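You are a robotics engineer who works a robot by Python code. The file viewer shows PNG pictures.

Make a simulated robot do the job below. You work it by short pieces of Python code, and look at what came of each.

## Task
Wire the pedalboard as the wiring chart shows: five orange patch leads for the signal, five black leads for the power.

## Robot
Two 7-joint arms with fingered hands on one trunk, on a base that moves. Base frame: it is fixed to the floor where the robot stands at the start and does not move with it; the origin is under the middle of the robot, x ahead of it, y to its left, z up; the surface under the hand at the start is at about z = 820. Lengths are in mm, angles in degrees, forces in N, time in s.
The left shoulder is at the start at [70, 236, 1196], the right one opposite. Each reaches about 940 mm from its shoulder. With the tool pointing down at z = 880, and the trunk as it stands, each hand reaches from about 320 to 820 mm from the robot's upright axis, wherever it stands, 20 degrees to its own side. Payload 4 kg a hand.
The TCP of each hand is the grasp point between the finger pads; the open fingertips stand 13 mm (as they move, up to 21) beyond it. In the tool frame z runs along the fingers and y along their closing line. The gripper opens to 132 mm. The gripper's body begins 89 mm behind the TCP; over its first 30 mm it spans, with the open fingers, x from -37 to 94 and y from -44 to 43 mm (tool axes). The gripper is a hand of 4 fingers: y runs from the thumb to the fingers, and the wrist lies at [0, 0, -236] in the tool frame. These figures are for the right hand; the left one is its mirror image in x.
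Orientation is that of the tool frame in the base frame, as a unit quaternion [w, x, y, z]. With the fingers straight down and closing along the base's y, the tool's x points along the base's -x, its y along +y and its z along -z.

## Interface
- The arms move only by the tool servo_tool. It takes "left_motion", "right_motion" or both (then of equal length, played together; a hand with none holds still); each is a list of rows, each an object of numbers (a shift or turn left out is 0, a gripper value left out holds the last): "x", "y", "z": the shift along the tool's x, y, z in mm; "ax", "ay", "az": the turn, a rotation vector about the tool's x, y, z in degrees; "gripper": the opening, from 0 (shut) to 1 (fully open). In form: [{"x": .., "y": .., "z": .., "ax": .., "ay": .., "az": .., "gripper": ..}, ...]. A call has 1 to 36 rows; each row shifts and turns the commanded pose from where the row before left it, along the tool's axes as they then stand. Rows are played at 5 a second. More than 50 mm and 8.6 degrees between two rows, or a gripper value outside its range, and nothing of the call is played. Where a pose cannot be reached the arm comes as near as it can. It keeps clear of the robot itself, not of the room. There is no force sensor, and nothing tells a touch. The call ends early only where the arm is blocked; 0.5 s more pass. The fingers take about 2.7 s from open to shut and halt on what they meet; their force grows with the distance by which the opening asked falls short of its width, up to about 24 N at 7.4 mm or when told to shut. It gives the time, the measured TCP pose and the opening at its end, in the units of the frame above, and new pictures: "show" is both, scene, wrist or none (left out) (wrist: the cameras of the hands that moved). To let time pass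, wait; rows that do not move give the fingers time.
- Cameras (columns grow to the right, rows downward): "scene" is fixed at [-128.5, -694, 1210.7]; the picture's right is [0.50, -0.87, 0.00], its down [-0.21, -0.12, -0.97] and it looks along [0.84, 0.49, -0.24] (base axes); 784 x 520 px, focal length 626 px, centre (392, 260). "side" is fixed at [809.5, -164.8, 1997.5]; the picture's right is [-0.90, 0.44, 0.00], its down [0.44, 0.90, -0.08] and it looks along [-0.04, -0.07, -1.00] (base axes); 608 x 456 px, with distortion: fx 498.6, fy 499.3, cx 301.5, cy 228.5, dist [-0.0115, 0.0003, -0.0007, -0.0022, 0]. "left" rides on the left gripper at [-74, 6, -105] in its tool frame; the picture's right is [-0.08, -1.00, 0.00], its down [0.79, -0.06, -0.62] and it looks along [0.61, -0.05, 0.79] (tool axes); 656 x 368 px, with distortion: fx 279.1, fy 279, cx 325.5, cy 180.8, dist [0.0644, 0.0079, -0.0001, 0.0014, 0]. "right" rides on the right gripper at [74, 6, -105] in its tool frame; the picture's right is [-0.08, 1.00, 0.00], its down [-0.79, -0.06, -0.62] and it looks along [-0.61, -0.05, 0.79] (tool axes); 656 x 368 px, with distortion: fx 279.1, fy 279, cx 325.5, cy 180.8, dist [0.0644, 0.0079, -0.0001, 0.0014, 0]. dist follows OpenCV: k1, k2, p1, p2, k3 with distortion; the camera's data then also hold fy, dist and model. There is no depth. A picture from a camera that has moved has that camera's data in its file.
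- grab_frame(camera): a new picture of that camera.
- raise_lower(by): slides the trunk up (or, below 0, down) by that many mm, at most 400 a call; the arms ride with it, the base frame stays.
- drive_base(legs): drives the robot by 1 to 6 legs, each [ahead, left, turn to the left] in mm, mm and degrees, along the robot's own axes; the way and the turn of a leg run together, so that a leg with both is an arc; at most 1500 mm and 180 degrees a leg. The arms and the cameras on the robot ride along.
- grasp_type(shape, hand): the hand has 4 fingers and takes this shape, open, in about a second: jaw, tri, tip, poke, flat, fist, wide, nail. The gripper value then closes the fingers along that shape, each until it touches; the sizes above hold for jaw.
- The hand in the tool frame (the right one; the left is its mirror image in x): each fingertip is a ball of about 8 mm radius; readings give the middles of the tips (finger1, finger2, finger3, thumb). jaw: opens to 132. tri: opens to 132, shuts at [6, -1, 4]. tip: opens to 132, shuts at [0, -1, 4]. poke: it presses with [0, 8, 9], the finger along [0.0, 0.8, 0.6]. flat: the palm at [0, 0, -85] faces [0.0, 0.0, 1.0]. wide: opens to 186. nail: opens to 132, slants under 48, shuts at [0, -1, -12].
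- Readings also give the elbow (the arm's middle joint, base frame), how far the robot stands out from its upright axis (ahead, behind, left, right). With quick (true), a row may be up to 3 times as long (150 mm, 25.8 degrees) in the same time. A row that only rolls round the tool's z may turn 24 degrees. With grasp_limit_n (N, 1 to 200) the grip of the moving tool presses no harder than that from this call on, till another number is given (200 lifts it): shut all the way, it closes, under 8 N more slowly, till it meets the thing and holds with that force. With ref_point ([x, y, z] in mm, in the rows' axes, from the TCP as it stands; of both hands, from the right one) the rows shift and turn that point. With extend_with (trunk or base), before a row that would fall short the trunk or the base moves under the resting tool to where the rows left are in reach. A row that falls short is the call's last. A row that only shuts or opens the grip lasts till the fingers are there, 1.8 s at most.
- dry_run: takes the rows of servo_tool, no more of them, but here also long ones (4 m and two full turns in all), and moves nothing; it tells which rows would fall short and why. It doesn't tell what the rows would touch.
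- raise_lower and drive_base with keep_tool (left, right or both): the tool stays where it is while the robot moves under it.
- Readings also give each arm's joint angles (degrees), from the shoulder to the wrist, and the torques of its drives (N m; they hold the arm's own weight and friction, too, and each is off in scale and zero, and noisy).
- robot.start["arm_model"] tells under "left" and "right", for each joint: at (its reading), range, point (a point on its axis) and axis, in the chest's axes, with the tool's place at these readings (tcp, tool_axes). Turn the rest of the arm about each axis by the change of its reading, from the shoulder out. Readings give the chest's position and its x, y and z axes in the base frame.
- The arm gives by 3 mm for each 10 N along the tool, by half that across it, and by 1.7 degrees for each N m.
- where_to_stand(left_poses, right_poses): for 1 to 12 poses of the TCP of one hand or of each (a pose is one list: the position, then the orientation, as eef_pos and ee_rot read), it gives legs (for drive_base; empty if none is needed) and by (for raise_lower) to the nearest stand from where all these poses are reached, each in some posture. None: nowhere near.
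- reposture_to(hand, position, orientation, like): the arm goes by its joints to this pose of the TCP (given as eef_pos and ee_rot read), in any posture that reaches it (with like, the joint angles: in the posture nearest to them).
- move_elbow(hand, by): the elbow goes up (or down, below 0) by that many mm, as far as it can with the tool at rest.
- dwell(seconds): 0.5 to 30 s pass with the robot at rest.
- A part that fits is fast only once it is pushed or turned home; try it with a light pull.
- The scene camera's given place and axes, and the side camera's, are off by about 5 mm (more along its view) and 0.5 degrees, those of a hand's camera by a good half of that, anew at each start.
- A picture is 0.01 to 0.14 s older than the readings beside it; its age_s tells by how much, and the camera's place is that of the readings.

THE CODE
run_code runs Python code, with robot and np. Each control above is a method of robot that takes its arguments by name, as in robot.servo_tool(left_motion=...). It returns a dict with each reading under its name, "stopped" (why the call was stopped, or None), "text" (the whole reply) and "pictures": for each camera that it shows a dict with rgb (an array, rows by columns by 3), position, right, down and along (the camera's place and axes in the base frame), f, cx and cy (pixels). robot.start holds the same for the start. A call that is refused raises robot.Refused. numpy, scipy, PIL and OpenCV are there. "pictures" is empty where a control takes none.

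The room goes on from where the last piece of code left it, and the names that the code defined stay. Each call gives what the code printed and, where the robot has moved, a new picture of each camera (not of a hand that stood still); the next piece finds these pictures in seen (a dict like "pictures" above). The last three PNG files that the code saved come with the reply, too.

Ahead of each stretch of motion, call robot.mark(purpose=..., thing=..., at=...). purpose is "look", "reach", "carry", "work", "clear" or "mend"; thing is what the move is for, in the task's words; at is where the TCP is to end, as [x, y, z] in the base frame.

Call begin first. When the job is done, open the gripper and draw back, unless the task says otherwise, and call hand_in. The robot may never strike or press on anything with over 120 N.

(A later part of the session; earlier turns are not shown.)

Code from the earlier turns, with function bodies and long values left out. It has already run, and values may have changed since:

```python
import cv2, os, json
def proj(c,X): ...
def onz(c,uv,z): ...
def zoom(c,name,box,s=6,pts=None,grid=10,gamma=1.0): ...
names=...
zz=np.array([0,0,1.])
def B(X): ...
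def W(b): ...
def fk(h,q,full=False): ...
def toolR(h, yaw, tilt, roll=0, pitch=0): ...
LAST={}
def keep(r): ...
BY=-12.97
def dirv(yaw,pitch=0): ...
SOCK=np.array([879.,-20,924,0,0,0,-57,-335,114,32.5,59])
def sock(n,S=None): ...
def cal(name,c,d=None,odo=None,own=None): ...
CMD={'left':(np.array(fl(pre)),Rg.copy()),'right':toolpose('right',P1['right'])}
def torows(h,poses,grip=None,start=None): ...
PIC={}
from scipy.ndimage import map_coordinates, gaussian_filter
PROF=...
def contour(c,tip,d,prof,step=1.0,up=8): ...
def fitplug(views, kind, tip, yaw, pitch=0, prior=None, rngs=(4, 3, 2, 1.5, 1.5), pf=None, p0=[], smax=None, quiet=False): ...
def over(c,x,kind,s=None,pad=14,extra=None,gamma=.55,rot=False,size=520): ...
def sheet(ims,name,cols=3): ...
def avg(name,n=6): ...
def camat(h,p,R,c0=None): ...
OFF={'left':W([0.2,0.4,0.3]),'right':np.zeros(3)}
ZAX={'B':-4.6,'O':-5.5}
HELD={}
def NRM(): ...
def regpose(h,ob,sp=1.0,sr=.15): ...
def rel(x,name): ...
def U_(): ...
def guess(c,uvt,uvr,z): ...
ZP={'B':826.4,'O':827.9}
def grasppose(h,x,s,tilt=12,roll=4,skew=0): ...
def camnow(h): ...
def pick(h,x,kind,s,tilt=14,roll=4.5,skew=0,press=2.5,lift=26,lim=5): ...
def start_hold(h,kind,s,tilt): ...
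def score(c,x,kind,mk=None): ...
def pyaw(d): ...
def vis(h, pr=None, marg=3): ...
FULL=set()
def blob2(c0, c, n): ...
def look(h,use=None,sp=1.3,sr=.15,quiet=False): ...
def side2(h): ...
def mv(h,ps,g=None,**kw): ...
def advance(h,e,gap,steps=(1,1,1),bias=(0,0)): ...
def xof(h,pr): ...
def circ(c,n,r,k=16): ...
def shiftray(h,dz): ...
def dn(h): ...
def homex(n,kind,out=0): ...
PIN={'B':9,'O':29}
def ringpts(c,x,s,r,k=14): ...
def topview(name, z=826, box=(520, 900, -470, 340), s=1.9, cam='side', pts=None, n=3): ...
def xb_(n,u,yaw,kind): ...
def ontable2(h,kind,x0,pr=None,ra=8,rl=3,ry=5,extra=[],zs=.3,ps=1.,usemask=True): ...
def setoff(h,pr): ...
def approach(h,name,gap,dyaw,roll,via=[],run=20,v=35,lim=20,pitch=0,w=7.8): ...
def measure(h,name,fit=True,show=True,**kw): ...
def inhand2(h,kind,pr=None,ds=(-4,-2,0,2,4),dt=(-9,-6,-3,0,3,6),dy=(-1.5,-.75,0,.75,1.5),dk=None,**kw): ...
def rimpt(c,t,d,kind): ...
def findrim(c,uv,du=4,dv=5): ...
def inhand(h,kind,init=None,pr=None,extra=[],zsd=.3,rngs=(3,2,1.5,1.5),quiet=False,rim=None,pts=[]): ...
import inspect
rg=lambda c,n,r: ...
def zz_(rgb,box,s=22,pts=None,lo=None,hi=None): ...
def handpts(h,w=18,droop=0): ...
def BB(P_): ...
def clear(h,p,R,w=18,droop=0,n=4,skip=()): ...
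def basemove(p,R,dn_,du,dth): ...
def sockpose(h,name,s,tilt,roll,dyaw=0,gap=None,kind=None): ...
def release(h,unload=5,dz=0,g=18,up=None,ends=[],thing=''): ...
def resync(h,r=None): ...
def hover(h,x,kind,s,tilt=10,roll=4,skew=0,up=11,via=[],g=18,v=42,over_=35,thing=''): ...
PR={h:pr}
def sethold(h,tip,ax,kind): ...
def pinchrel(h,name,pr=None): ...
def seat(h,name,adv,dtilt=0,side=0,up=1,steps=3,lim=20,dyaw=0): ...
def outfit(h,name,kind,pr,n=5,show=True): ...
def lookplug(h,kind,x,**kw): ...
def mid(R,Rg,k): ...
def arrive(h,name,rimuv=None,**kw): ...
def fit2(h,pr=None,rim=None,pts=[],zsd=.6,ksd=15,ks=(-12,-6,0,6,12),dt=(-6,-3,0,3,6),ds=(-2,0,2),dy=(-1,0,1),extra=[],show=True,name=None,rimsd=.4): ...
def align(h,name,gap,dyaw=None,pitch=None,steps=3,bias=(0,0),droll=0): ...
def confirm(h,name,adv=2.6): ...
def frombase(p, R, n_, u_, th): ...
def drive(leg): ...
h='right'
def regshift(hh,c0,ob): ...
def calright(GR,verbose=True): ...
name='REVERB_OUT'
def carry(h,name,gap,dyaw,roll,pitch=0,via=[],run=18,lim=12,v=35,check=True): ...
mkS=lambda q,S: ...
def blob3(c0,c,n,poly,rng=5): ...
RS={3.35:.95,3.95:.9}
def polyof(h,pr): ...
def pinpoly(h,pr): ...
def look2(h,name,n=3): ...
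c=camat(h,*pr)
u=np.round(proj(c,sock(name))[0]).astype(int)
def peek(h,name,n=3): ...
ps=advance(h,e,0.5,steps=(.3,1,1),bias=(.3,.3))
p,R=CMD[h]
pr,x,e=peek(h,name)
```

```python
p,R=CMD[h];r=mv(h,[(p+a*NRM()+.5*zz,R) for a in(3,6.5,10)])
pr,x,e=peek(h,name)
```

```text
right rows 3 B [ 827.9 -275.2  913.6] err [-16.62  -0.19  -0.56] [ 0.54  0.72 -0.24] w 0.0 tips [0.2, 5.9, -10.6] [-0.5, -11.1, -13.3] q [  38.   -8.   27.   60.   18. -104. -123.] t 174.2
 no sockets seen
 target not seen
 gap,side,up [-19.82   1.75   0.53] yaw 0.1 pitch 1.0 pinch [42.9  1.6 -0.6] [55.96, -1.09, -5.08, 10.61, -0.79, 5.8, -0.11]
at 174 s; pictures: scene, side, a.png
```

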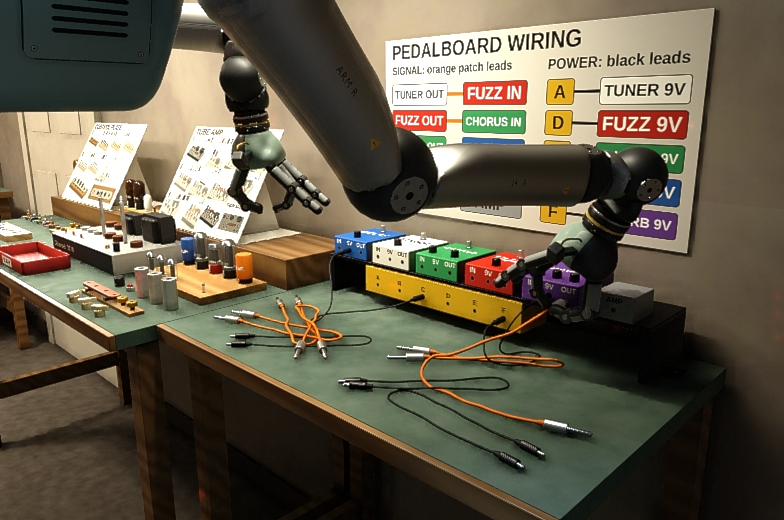

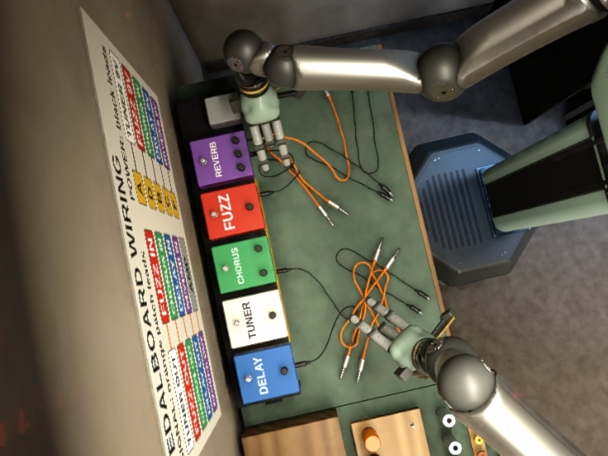

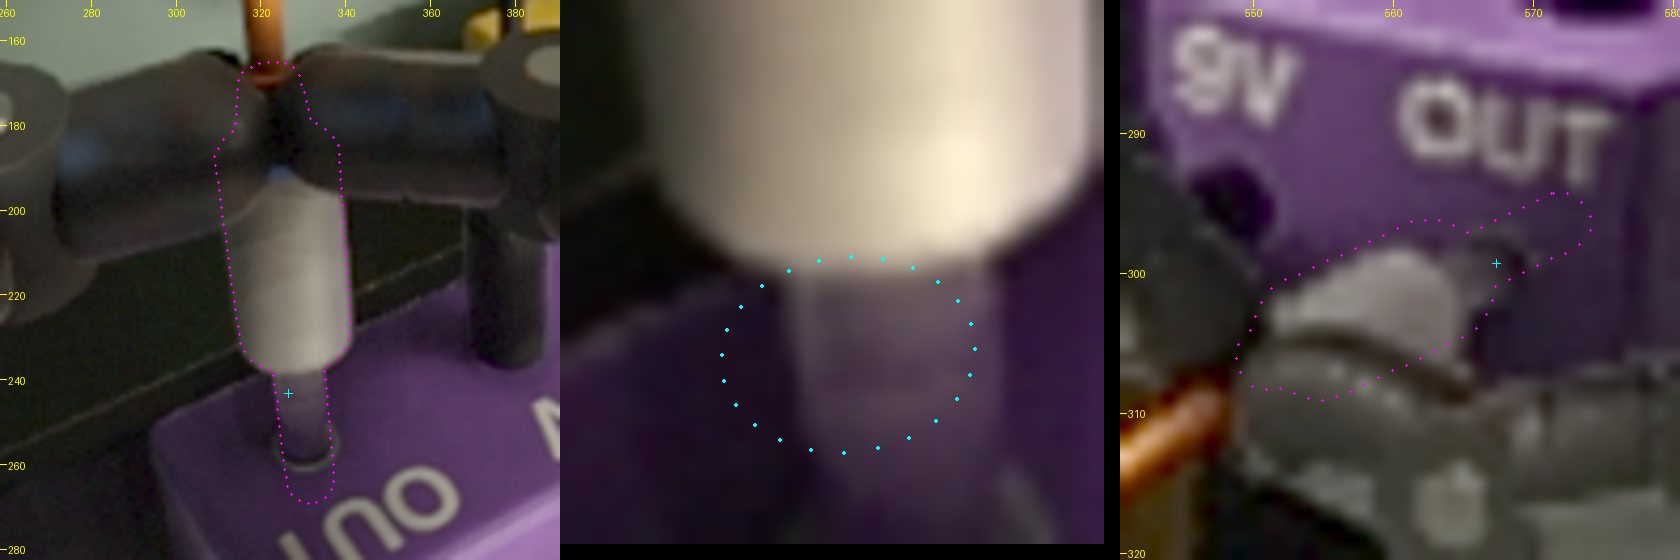

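```python
def wrench(h,dtau,pt=(0,-2,-8.6),q=None):
    q=q or LAST[h+'_joint angles'];P_,R_,pts,axs=fk(h,q,True);A=np.array(LAST['chest axes']).T
    g=P_+R_@np.array(pt);J=np.cross(axs,(g-pts)/1000);sg=np.array([1.2,.6,.6,.5,.15,.15,.08])
    F=np.linalg.lstsq(J/sg[:,None],np.array(dtau)/sg,rcond=None)[0]
    return B(A@F).round(1),(np.array(dtau)-J@F).round(2)
t0=np.array([29.08,0.46,-2.85,6.23,-0.22,-0.21,0.03])
print(wrench(h,np.array(LAST[h+'_joint torques'])-t0));print(wrench(h,np.array([39.72,-1.2,-4.65,8.06,-0.39,2.33,0.02])-t0))
print('left at 9V',wrench('left',np.array([25.38,6.77,15.11,0.08,4.2,-2.04,-0.24])-[19.24,4.95,10.97,4.61,0.95,0.05,-0.08],q=[54,47,-73,76,-43,7,48]))
print('left at F',wrench('left',np.array([27.93,3.5,13.78,-0.87,2.99,-2.82,-0.28])-[21.91,2.14,9.59,2.56,0.36,-0.44,-0.17],q=[66,41,-93,76,-56,-20,48]))
OFF[h]=OFF[h]-9.4*NRM();pr=look2(h,name);PR[h]=pr;print(pinchrel(h,name))
cc=cal('scene',avg('scene',6));c=camat(h,*pr)
xh=homex(name,'O',19)
sheet([over(c,xh,'O',size=700,pad=8,extra=proj(c,sock(name))),over(cc,xh,'O',size=700,pad=6)],'a.png')
```

```text
(array([35.7,  3.9,  3.8]), array([ 7.87,  1.04,  0.46, -2.69,  0.02, -0.06, -0.07]))
(array([15.7,  3. ,  1.2]), array([ 2.51,  0.43, -0.46, -0.91,  0.11, -0.02,  0.02]))
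left at 9V (array([14.8,  2.4, -3. ]), array([ 0.96, -0.41,  0.29, -0.35, -0.07, -0.01, -0.13]))
left at F (array([13.1,  3.8,  0.7]), array([-1.19, -0.74,  0.46,  0.18, -0.08, -0.17, -0.08]))
 reg d [ 0.16 -0.6   1.06] [ 0.11  0.04 -0.18] res [('CHORUS_IN', 0.3), ('CHORUS_9V', 0.1), ('CHORUS_OUT', 0.1), ('E', 1.4)]
 target not seen
[52.13011131  1.0334903   0.45493042]
at 174 s; pictures: a.png
```

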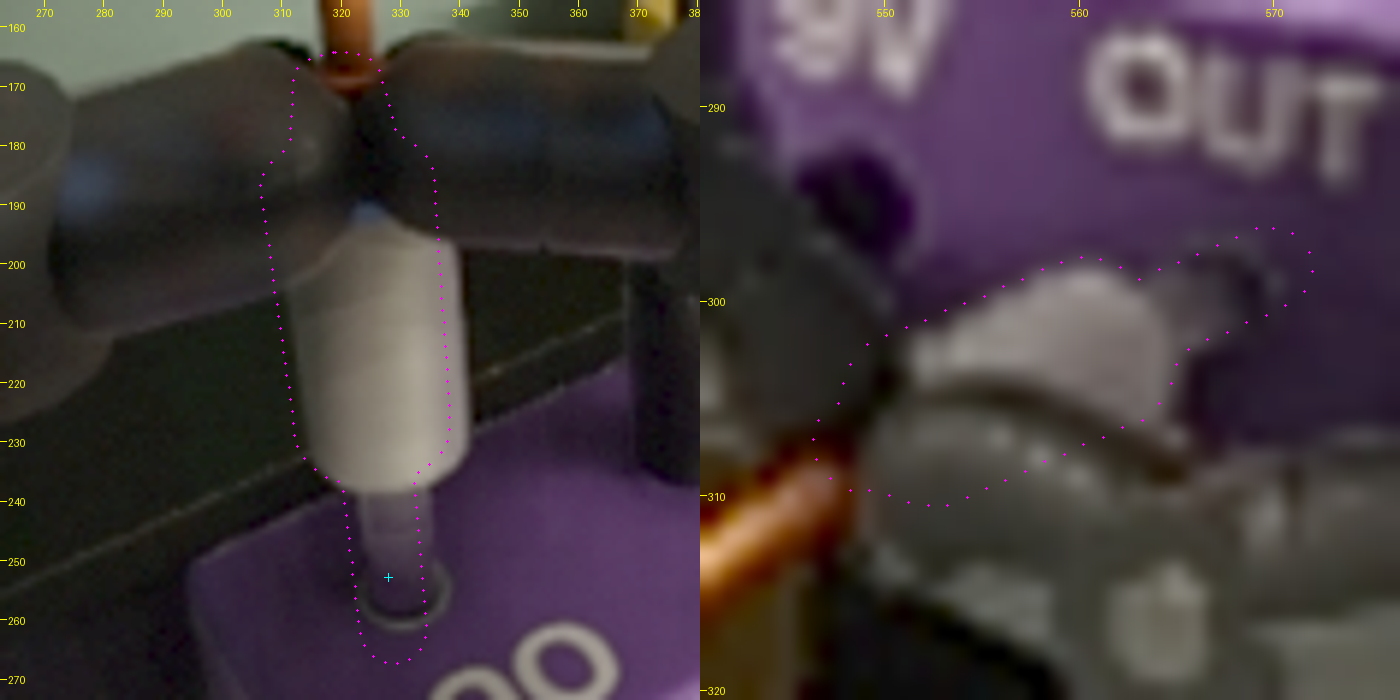

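```python
robot.mark(purpose='work',thing='orange patch lead into REVERB OUT',at=(CMD[h][0]+10*NRM()).tolist())
p,R=CMD[h];p0=p-8.5*NRM();n0=None
def step(h,p,R,**kw):
    r=keep(robot.servo_tool(**{h+'_motion':torows(h,[(p,R)])},show='none',**kw));CMD[h]=(p,R);e=B(np.array(r[h+'_eef_pos']));return e,r
for du,dz in[(0,0),(-2,0),(0,-2.2),(2,0),(0,2.2)]:
    e,r=step(h,p0+du*U_()+dz*zz,R);n0=n0 or e[0]
    print((du,dz),e.round(1),wrench(h,np.array(r[h+'_joint torques'])-t0)[0],r['clock'])
    if e[0]-n0>2: break
```

```text
(0, 0) [ 829.4 -274.7  912.7] [23.6  4.3  0.5] 174.8
(-2, 0) [ 829.5 -275.   912.8] [18.9  1.4  1.2] 175.3
(0, -2.2) [ 829.4 -274.9  912.4] [18.7  1.8 -1.5] 175.7
(2, 0) [ 829.4 -274.6  912.7] [19.   3.6  2. ] 176.2
(0, 2.2) [ 834.6 -275.4  914.7] [9.3 1.9 0.5] 176.9
at 177 s; pictures: scene, right, left, side
```

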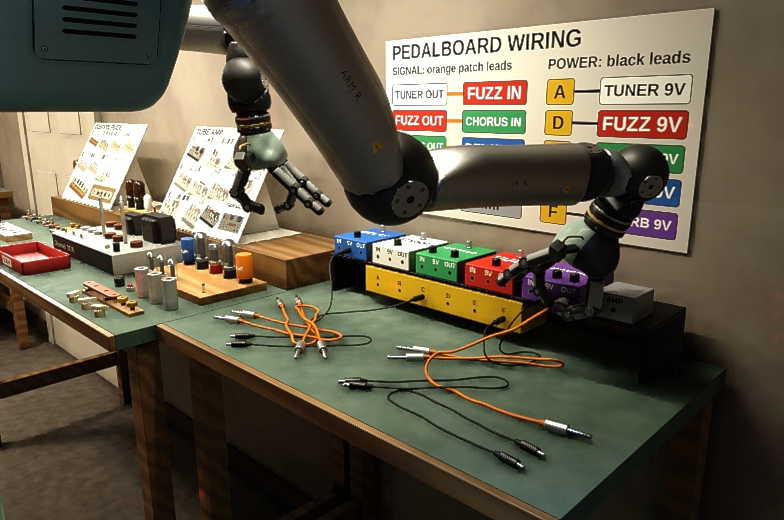

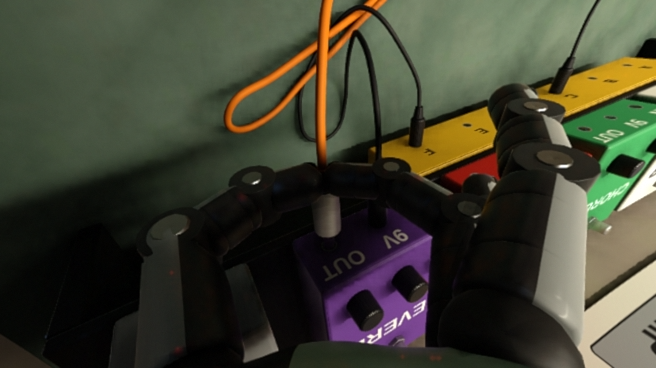

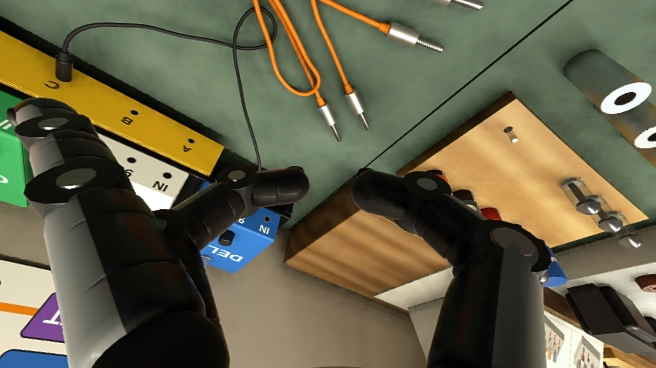

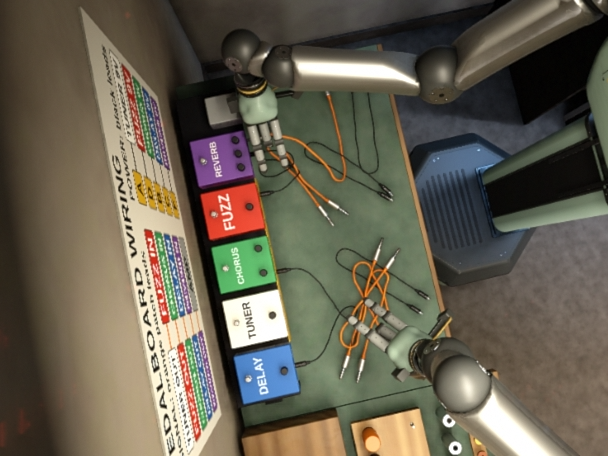

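```python
p,R=CMD[h];r=mv(h,[(p+a*NRM()+.4*zz,R) for a in(3,7,11,14)])
e=B(np.array(r[h+'_eef_pos']));print(e,wrench(h,np.array(r[h+'_joint torques'])-t0)[0])
OFF[h]=np.array(r[h+'_eef_pos'])-CMD[h][0]+W(np.array([.3,3,0]))
pr=look2(h,name);setoff(h,pr);PR[h]=pr;print(pinchrel(h,name));ims=outfit(h,name,'O',pr)
```

```text
right rows 4 B [ 843.5 -277.6  916.1] err [-6.48 -2.56 -0.65] [ 0.12  0.35 -0.13] w 0.0 tips [0.2, 5.9, -10.6] [-0.5, -11.1, -13.3] q [  40.   -7.   27.   57.   17. -103. -123.] t 178.0
[ 843.79436553 -275.65055541  915.3       ] [14.7  2.6  0.2]
 reg d [-0.33 -0.4   2.1 ] [ 0.2   0.06 -0.18] res [('CHORUS_9V', 0.2), ('CHORUS_OUT', 0.5), ('FUZZ_OUT', 0.1), ('E', 0.5)]
 target not seen
[37.10531746 -0.64759344  2.17013889]
at 178 s; pictures: scene, right, side, a.png
```

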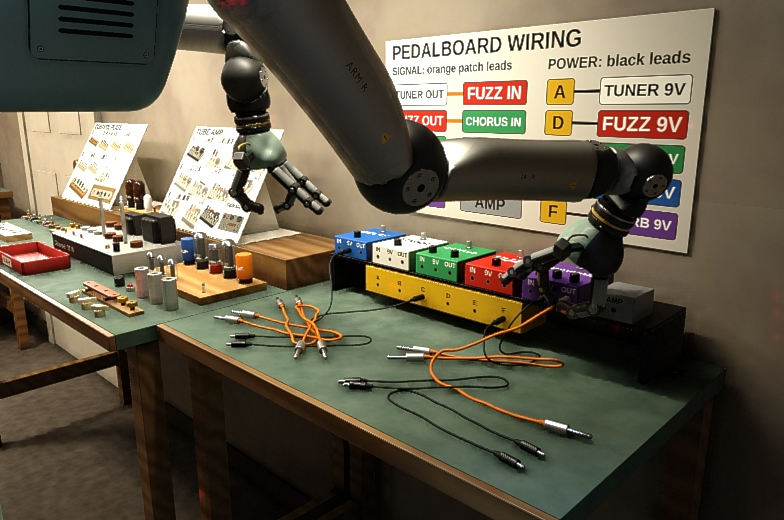

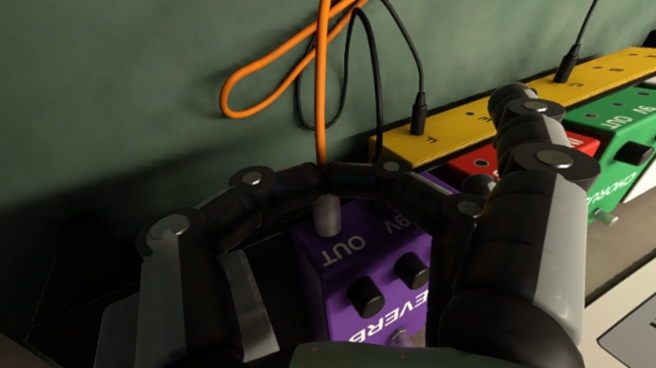

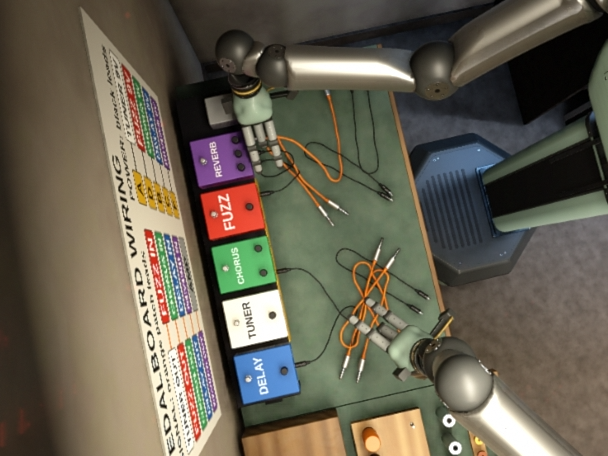

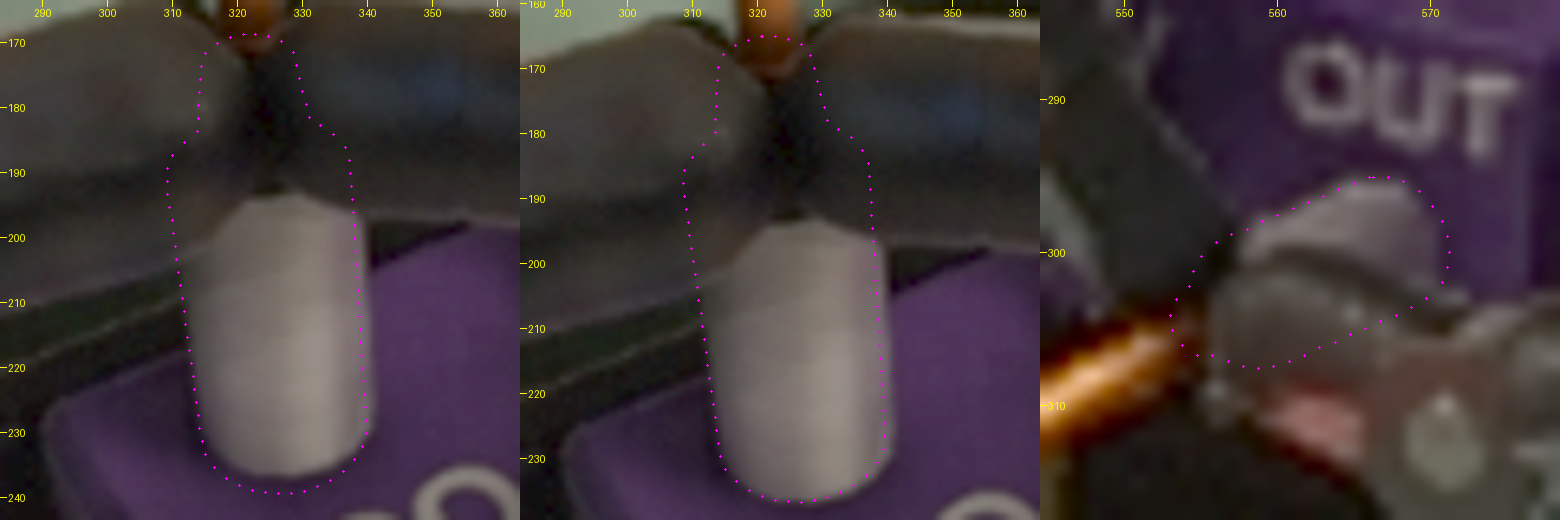

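```python
def press(h,name,adv,du=0,dz=0,rows=2,kind=None):
    p,R=CMD[h];e0=B(np.array(LAST[h+'_eef_pos']));e1=pinchrel(h,name)
    r=mv(h,[(p+adv*(i+1)/rows*NRM()+du*U_()+dz*zz,R) for i in range(rows)]);e=B(np.array(r[h+'_eef_pos']))
    OFF[h]=OFF[h]+W(e-e0)-(CMD[h][0]-p);PIC[h]=avg(h,3);pr,ob=look(h,use=[k for k in names if k!=name]);setoff(h,pr);PR[h]=pr
    print(' read adv',(e-e0).round(1),'pinch',e1.round(1),'->',pinchrel(h,name).round(1),'F',wrench(h,np.array(r[h+'_joint torques'])-T0[h])[0]);return pr
T0={h:t0}
pr=press(h,name,4);ims=outfit(h,name,'O',pr)
```

```text
right rows 2 B [ 846.2 -277.   916.1] err [-7.82 -1.87 -0.71] [ 0.2   0.37 -0.21] w 0.0 tips [0.2, 5.9, -10.6] [-0.5, -11.1, -13.3] q [  41.   -7.   28.   56.   17. -103. -122.] t 178.7
 reg d [-0.68  0.09 -0.41] [ 0.13  0.1  -0.15] res [('CHORUS_9V', 0.2), ('CHORUS_OUT', 0.1), ('FUZZ_OUT', 0.1), ('E', 0.7)]
 read adv [3.2 0.1 0.6] pinch [37.1 -0.6  2.2] -> [34.6 -0.4  2.4] F [17.9  2.4  0.2]
at 179 s; pictures: scene, side, a.png
```

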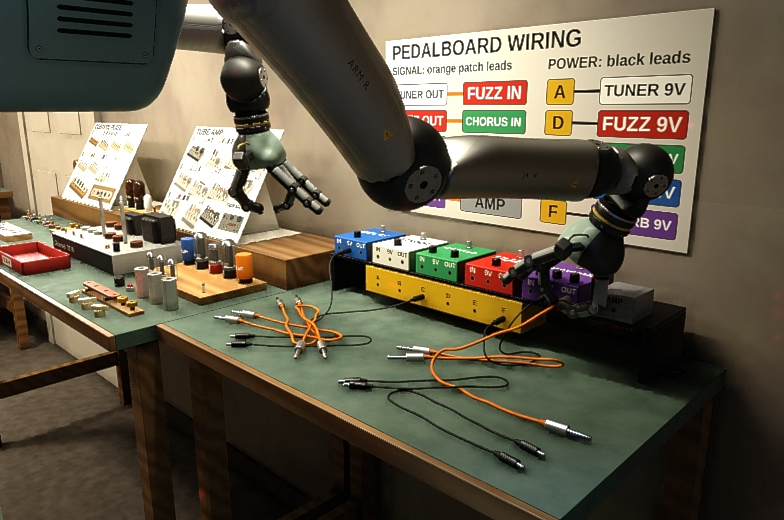

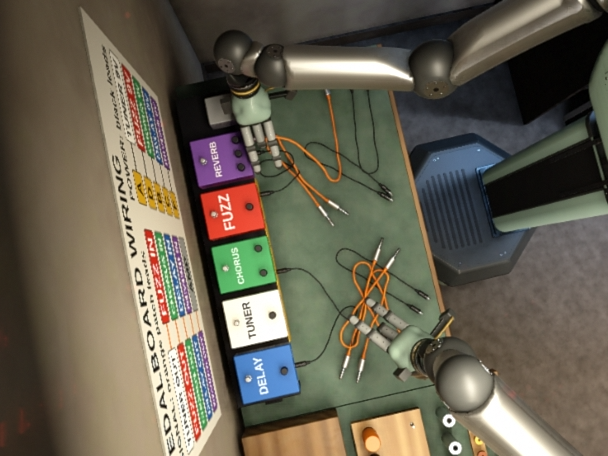

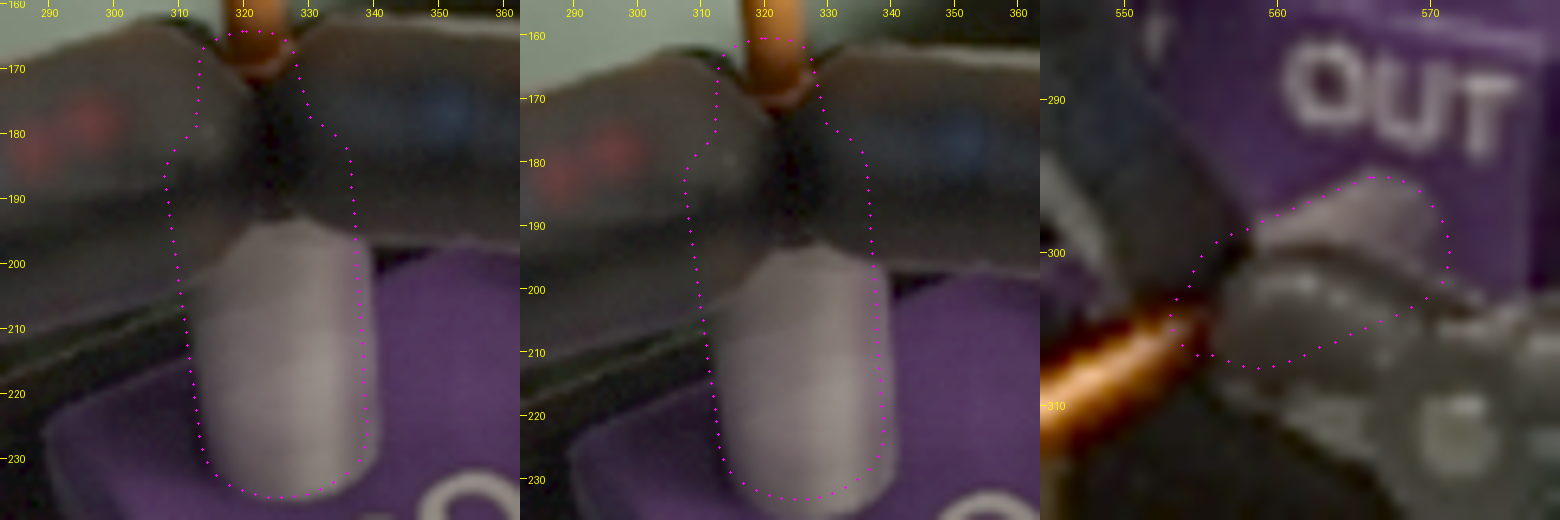

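```python
pr=press(h,name,3,rows=1);ims=outfit(h,name,'O',pr)
```

```text
right rows 1 B [ 846.3 -277.   916. ] err [-10.71  -1.86  -0.73] [ 0.29  0.52 -0.26] w 0.0 tips [0.2, 5.9, -10.6] [-0.5, -11.1, -13.3] q [  42.   -7.   28.   55.   17. -103. -122.] t 179.1
 reg d [ 0.27  0.4  -0.12] [ 0.17  0.1  -0.15] res [('CHORUS_9V', 0.2), ('CHORUS_OUT', 0.1), ('FUZZ_OUT', 0.2), ('E', 0.9)]
 read adv [ 0.1 -0.1  0. ] pinch [34.6 -0.4  2.4] -> [34.2 -0.1  2.2] F [24.2  2.   3.5]
at 179 s; pictures: scene, side, a.png
```

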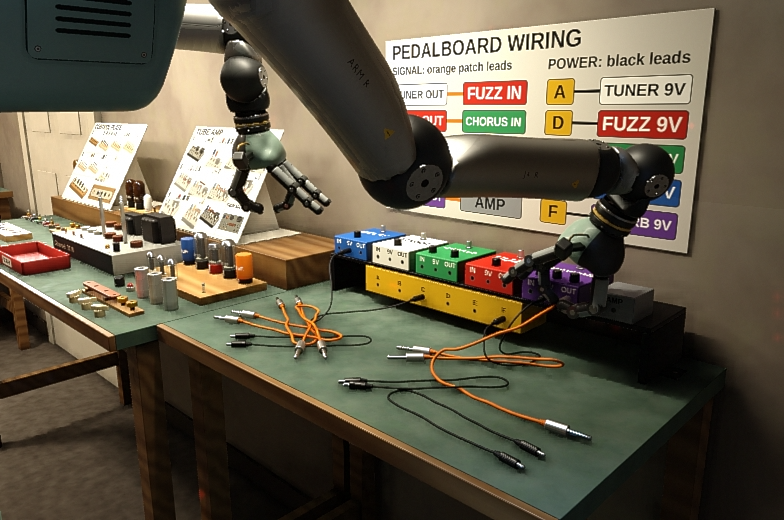

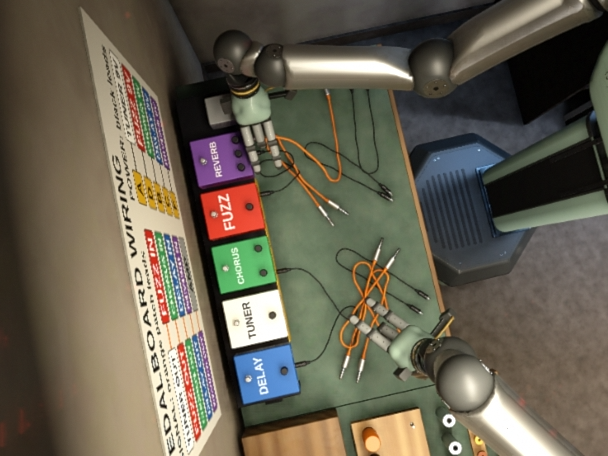

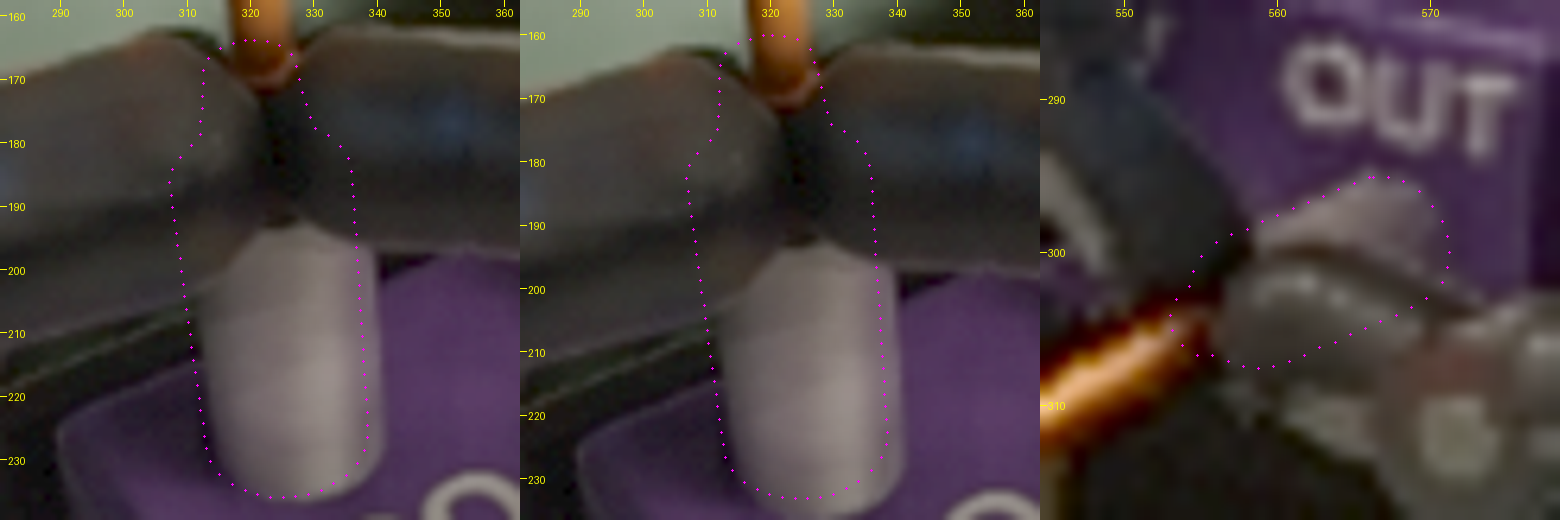

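```python
FULL.add(name);ZAX['O']=-7.2
r=release(h,9.5,-.5,g=21,ends=[(W(np.array([735.,-315,965])),toolR(h,BY-35,6,4))],thing='orange patch lead in REVERB OUT')
OFF[h]=W(np.array([0,3.,.5]))
topview('t.png',box=(540,900,-480,-40),s=2.6)
def seated(h,nms,name='a.png'):
    PIC[h]=avg(h,4);pr,ob=look(h);c=camat(h,*pr);cc=cal('scene',avg('scene',4));ims=[]
    for n in nms:
        k='B' if len(n)==1 or n.endswith('9V') else 'O'
        for c_ in(c,cc):
            u=proj(c_,sock(n))[0]
            if 0<u[0]<c_['rgb'].shape[1] and 0<u[1]<c_['rgb'].shape[0]: ims.append(over(c_,homex(n,k),k+'b',size=450,pad=8,gamma=.5))
    sheet(ims,name,4)
seated(h,['REVERB_OUT','REVERB_9V'])
```

```text
right rows 9 B [ 732.8 -316.4  965.2] err [-2.2  -1.4   0.24] [-0.04  0.12 -0.09] w 20.7 tips [0.1, 17.9, -9.7] [-0.1, -20.2, -12.2] q [  14.   12.  -13.  105.   34. -113.  -76.] t 182.9
 reg d [-0.3   0.25 -0.61] [0.01 0.02 0.01] res [('AMP', 0.0)]
at 183 s; pictures: scene, right, side, t.png, a.png
```

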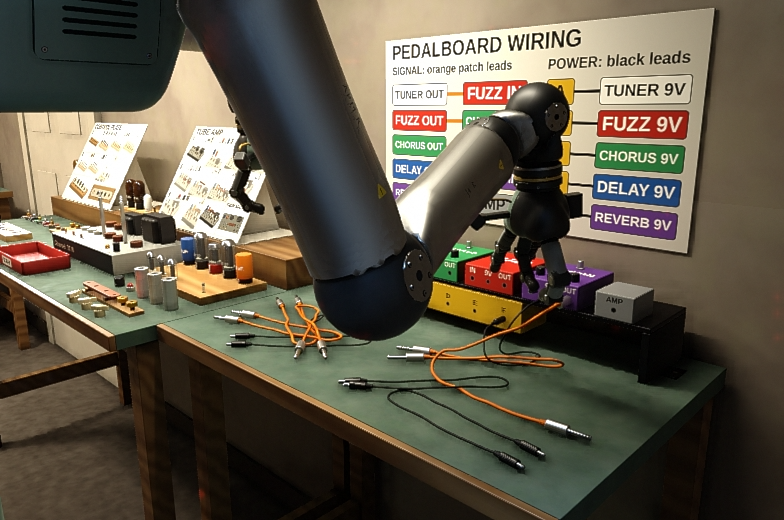

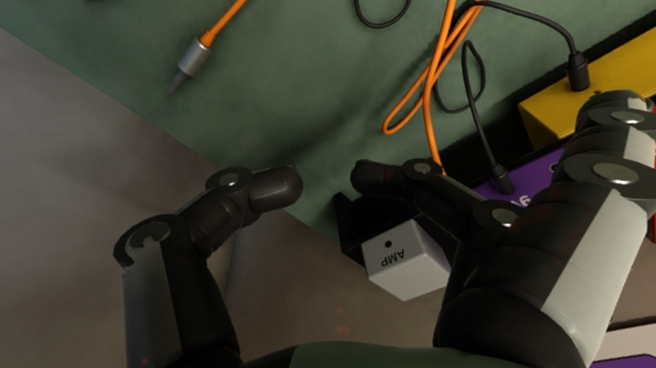

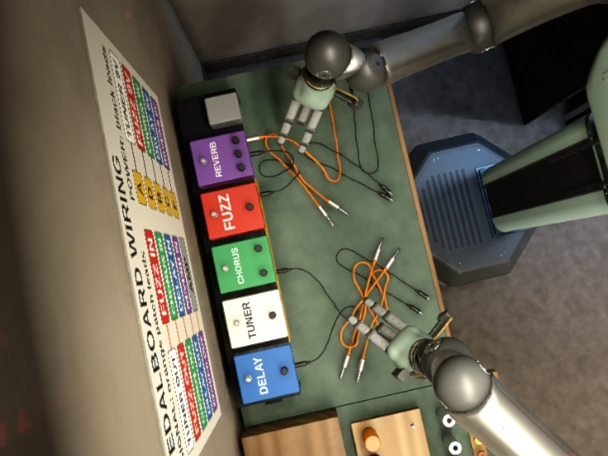

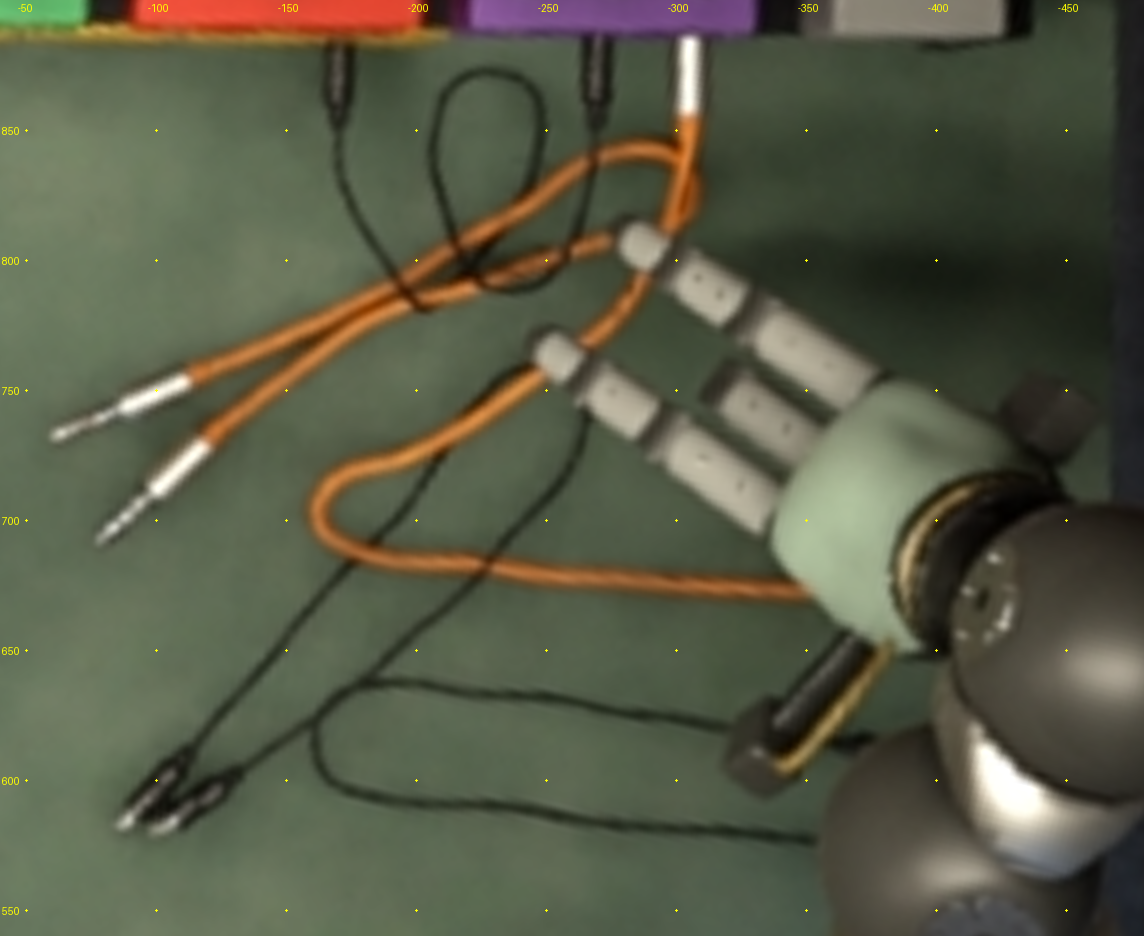

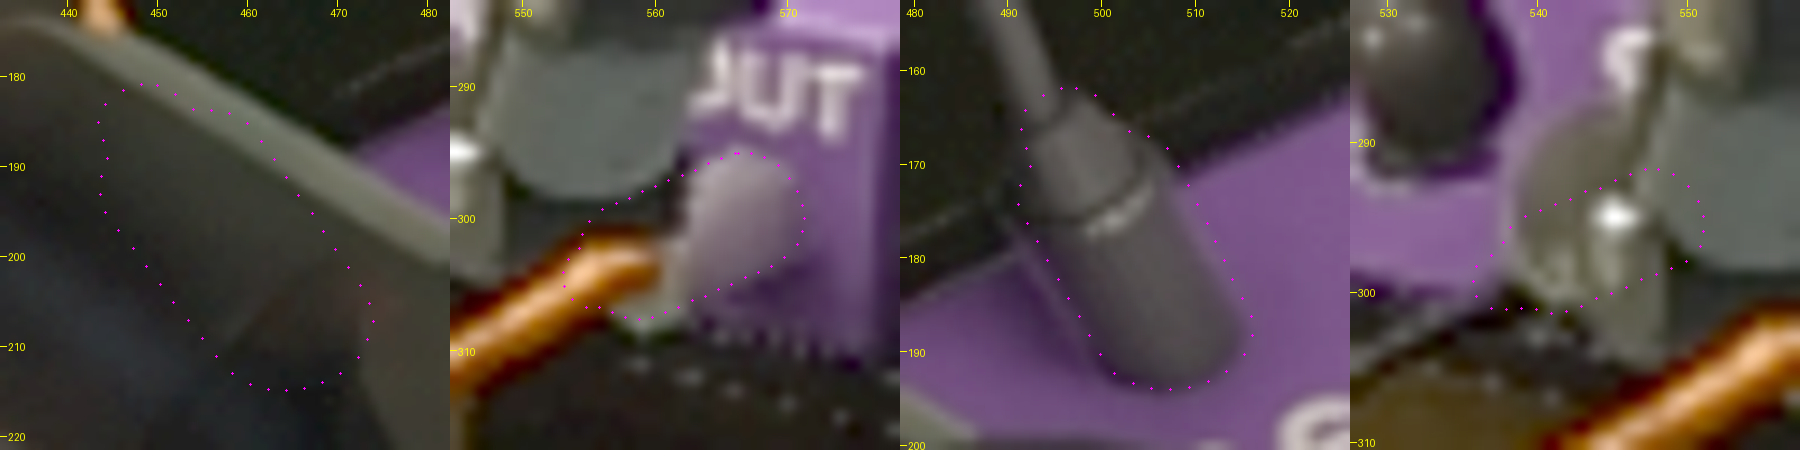

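```python
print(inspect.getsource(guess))
cs=cal('scene',avg('scene',4))
def locate(kind,cam,uv_tip,uv_rear,c=None,show=True,fit=True):
    c=c or cal(cam,avg(cam,3));a=onz(c,uv_tip,ZP[kind]);b=onz(c,uv_rear,ZP[kind]);x=np.r_[a,pyaw(a-b)]
    L={'B':20,'O':43}[kind]
    if fit: x=fitplug([(c,1,None)],kind,x[:3],x[3],0,prior=lambda t,d,x:[x[4]/.7,((t-L*d)[2]-ZP[kind]+.2)/.2],rngs=(2.5,1.5),quiet=True)
    print(B(x[:3]).round(1),round(x[3]-BY,1))
    if show: over(c,x,kind,size=500,pad=8).save('b.png')
    return x
x=locate('O','scene',(591,437.5),(546,424.5),cs)
r=hover(h,x,'O',60.5,4,4,0,up=12,g=21,over_=30,thing='orange patch lead for AMP')
x1=lookplug(h,'O',x)
```

```text
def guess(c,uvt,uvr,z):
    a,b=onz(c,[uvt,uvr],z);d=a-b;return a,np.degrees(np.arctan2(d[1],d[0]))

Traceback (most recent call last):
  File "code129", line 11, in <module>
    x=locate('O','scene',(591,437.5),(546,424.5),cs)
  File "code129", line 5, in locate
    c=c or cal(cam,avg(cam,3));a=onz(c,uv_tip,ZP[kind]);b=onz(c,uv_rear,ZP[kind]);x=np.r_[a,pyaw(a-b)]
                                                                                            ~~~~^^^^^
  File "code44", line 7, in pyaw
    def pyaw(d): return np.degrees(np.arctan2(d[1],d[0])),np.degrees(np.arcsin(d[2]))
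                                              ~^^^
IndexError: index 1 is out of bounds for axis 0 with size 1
at 183 s; pictures: none, as the robot has not moved
```

```python
def locate(kind,cam,uv_tip,uv_rear,c=None,show=True,fit=True):
    c=c or cal(cam,avg(cam,3));a,yw=guess(c,uv_tip,uv_rear,ZP[kind]);x=np.r_[a,yw,0]
    L={'B':20,'O':43}[kind]
    if fit: x=fitplug([(c,1,None)],kind,x[:3],x[3],0,prior=lambda t,d,x:[x[4]/.7,((t-L*d)[2]-ZP[kind]+.2)/.2],rngs=(2.5,1.5),quiet=True)
    print(B(x[:3]).round(1),round(x[3]-BY,1))
    if show: over(c,x,kind,size=500,pad=8).save('b.png')
    return x
x=locate('O','scene',(591,437.5),(546,424.5),cs)
assert abs(B(x[:3])[0]-672)<15 and abs(x[3]-BY+92)<15
r=hover(h,x,'O',60.5,4,4,0,up=12,g=21,over_=30,thing='orange patch lead for AMP')
x1=lookplug(h,'O',x)
```

```text
[ 677.2 -424.2  827.7] -83.7
clear [(('table', 'idleR'), 7.2), (('table', 'idleF'), 10.4), (('table', 'palm'), 72.7)]
right rows 10 B [ 670.2 -368.   831.1] err [-2.03 -0.56  0.87] [-0.11  0.16 -0.  ] w 20.7 tips [0.1, 17.9, -9.7] [-0.1, -20.2, -12.2] q [  2.   7.  -7.  96.  50. -95. -49.] t 185.4
 no sockets seen
fit tip [ 676.5 -424.4  827.1] yaw -85.6 pitch -1.0 [] sd [0.1 0.4 0.5 0.2 0.6] [(175, 0.22)]
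[ 676.5 -424.4  827.1] -85.6 shift [-0.7 -0.1 -0.6]
at 185 s; pictures: scene, right, side, b.png, a.png
```

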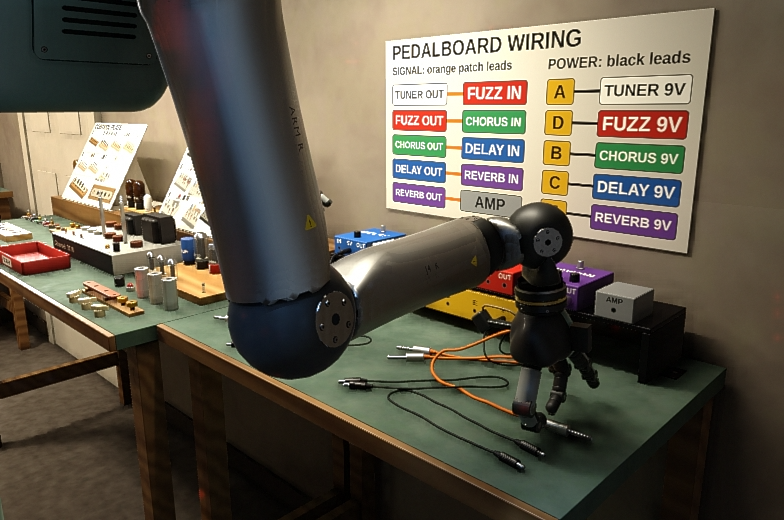

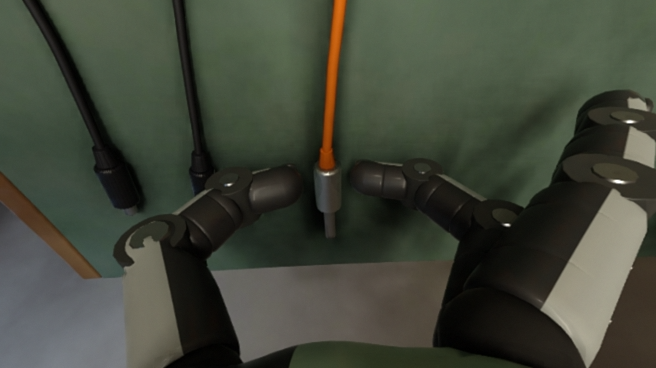

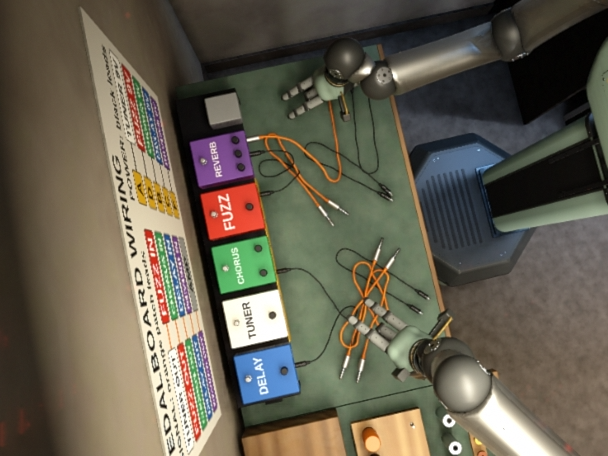

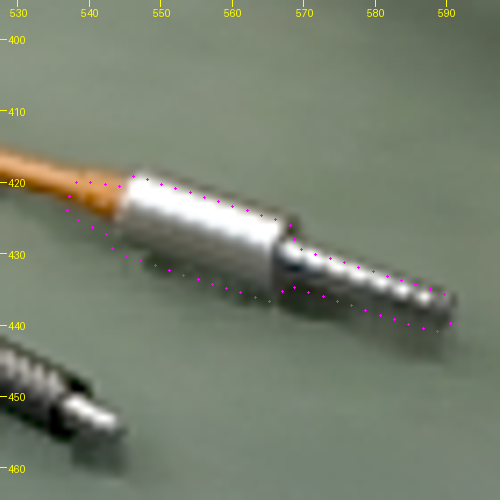

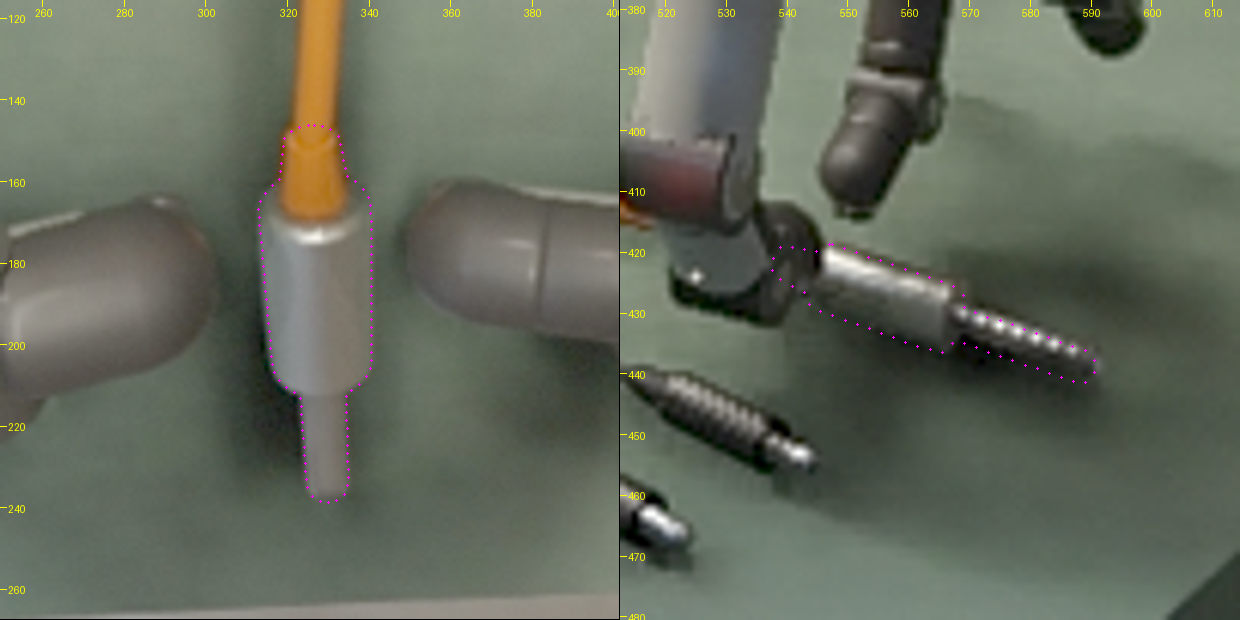

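```python
PROF['O'][-1]=(65,3.3);PROF['Ob']=PROF['O'][5:]
tp,Rg,A1,A2=pick(h,x1,'O',61,tilt=4,roll=4,skew=0,press=2.4,lim=12)
sheet([zoom(A,None,[255,125,395,265],5,gamma=.6) for A in(A1,A2)],'a.png')
print(LAST['right_fingertips'])
```

```text
right rows 4 B [ 672.1 -368.   819.2] err [-1.43 -1.02  2.93] [ 0.25 -0.01 -0.11] w 21.1 tips [0.1, 17.9, -9.7] [0.1, -20.1, -12.8] q [  2.   5.  -5.  94.  50. -92. -49.] t 186.5
[14.17, 0.87, -0.17, 5.17, -0.16, -0.03, 0.15]
right rows 1 B [ 673.1 -367.2  816.6] err [-0.46 -0.22  0.35] [ 0.25 -0.06 -0.07] w 3.2 tips [-0.1, 5.4, -10.7] [-0.4, -12.9, -13.5] q [  2.   5.  -5.  93.  50. -92. -49.] t 187.8
[[22.5, 100.3, -10.9], [-0.1, 5.4, -10.7], [-23.3, 100.3, -9.1], [-0.4, -12.9, -13.5]]
at 188 s; pictures: scene, right, side, a.png
```

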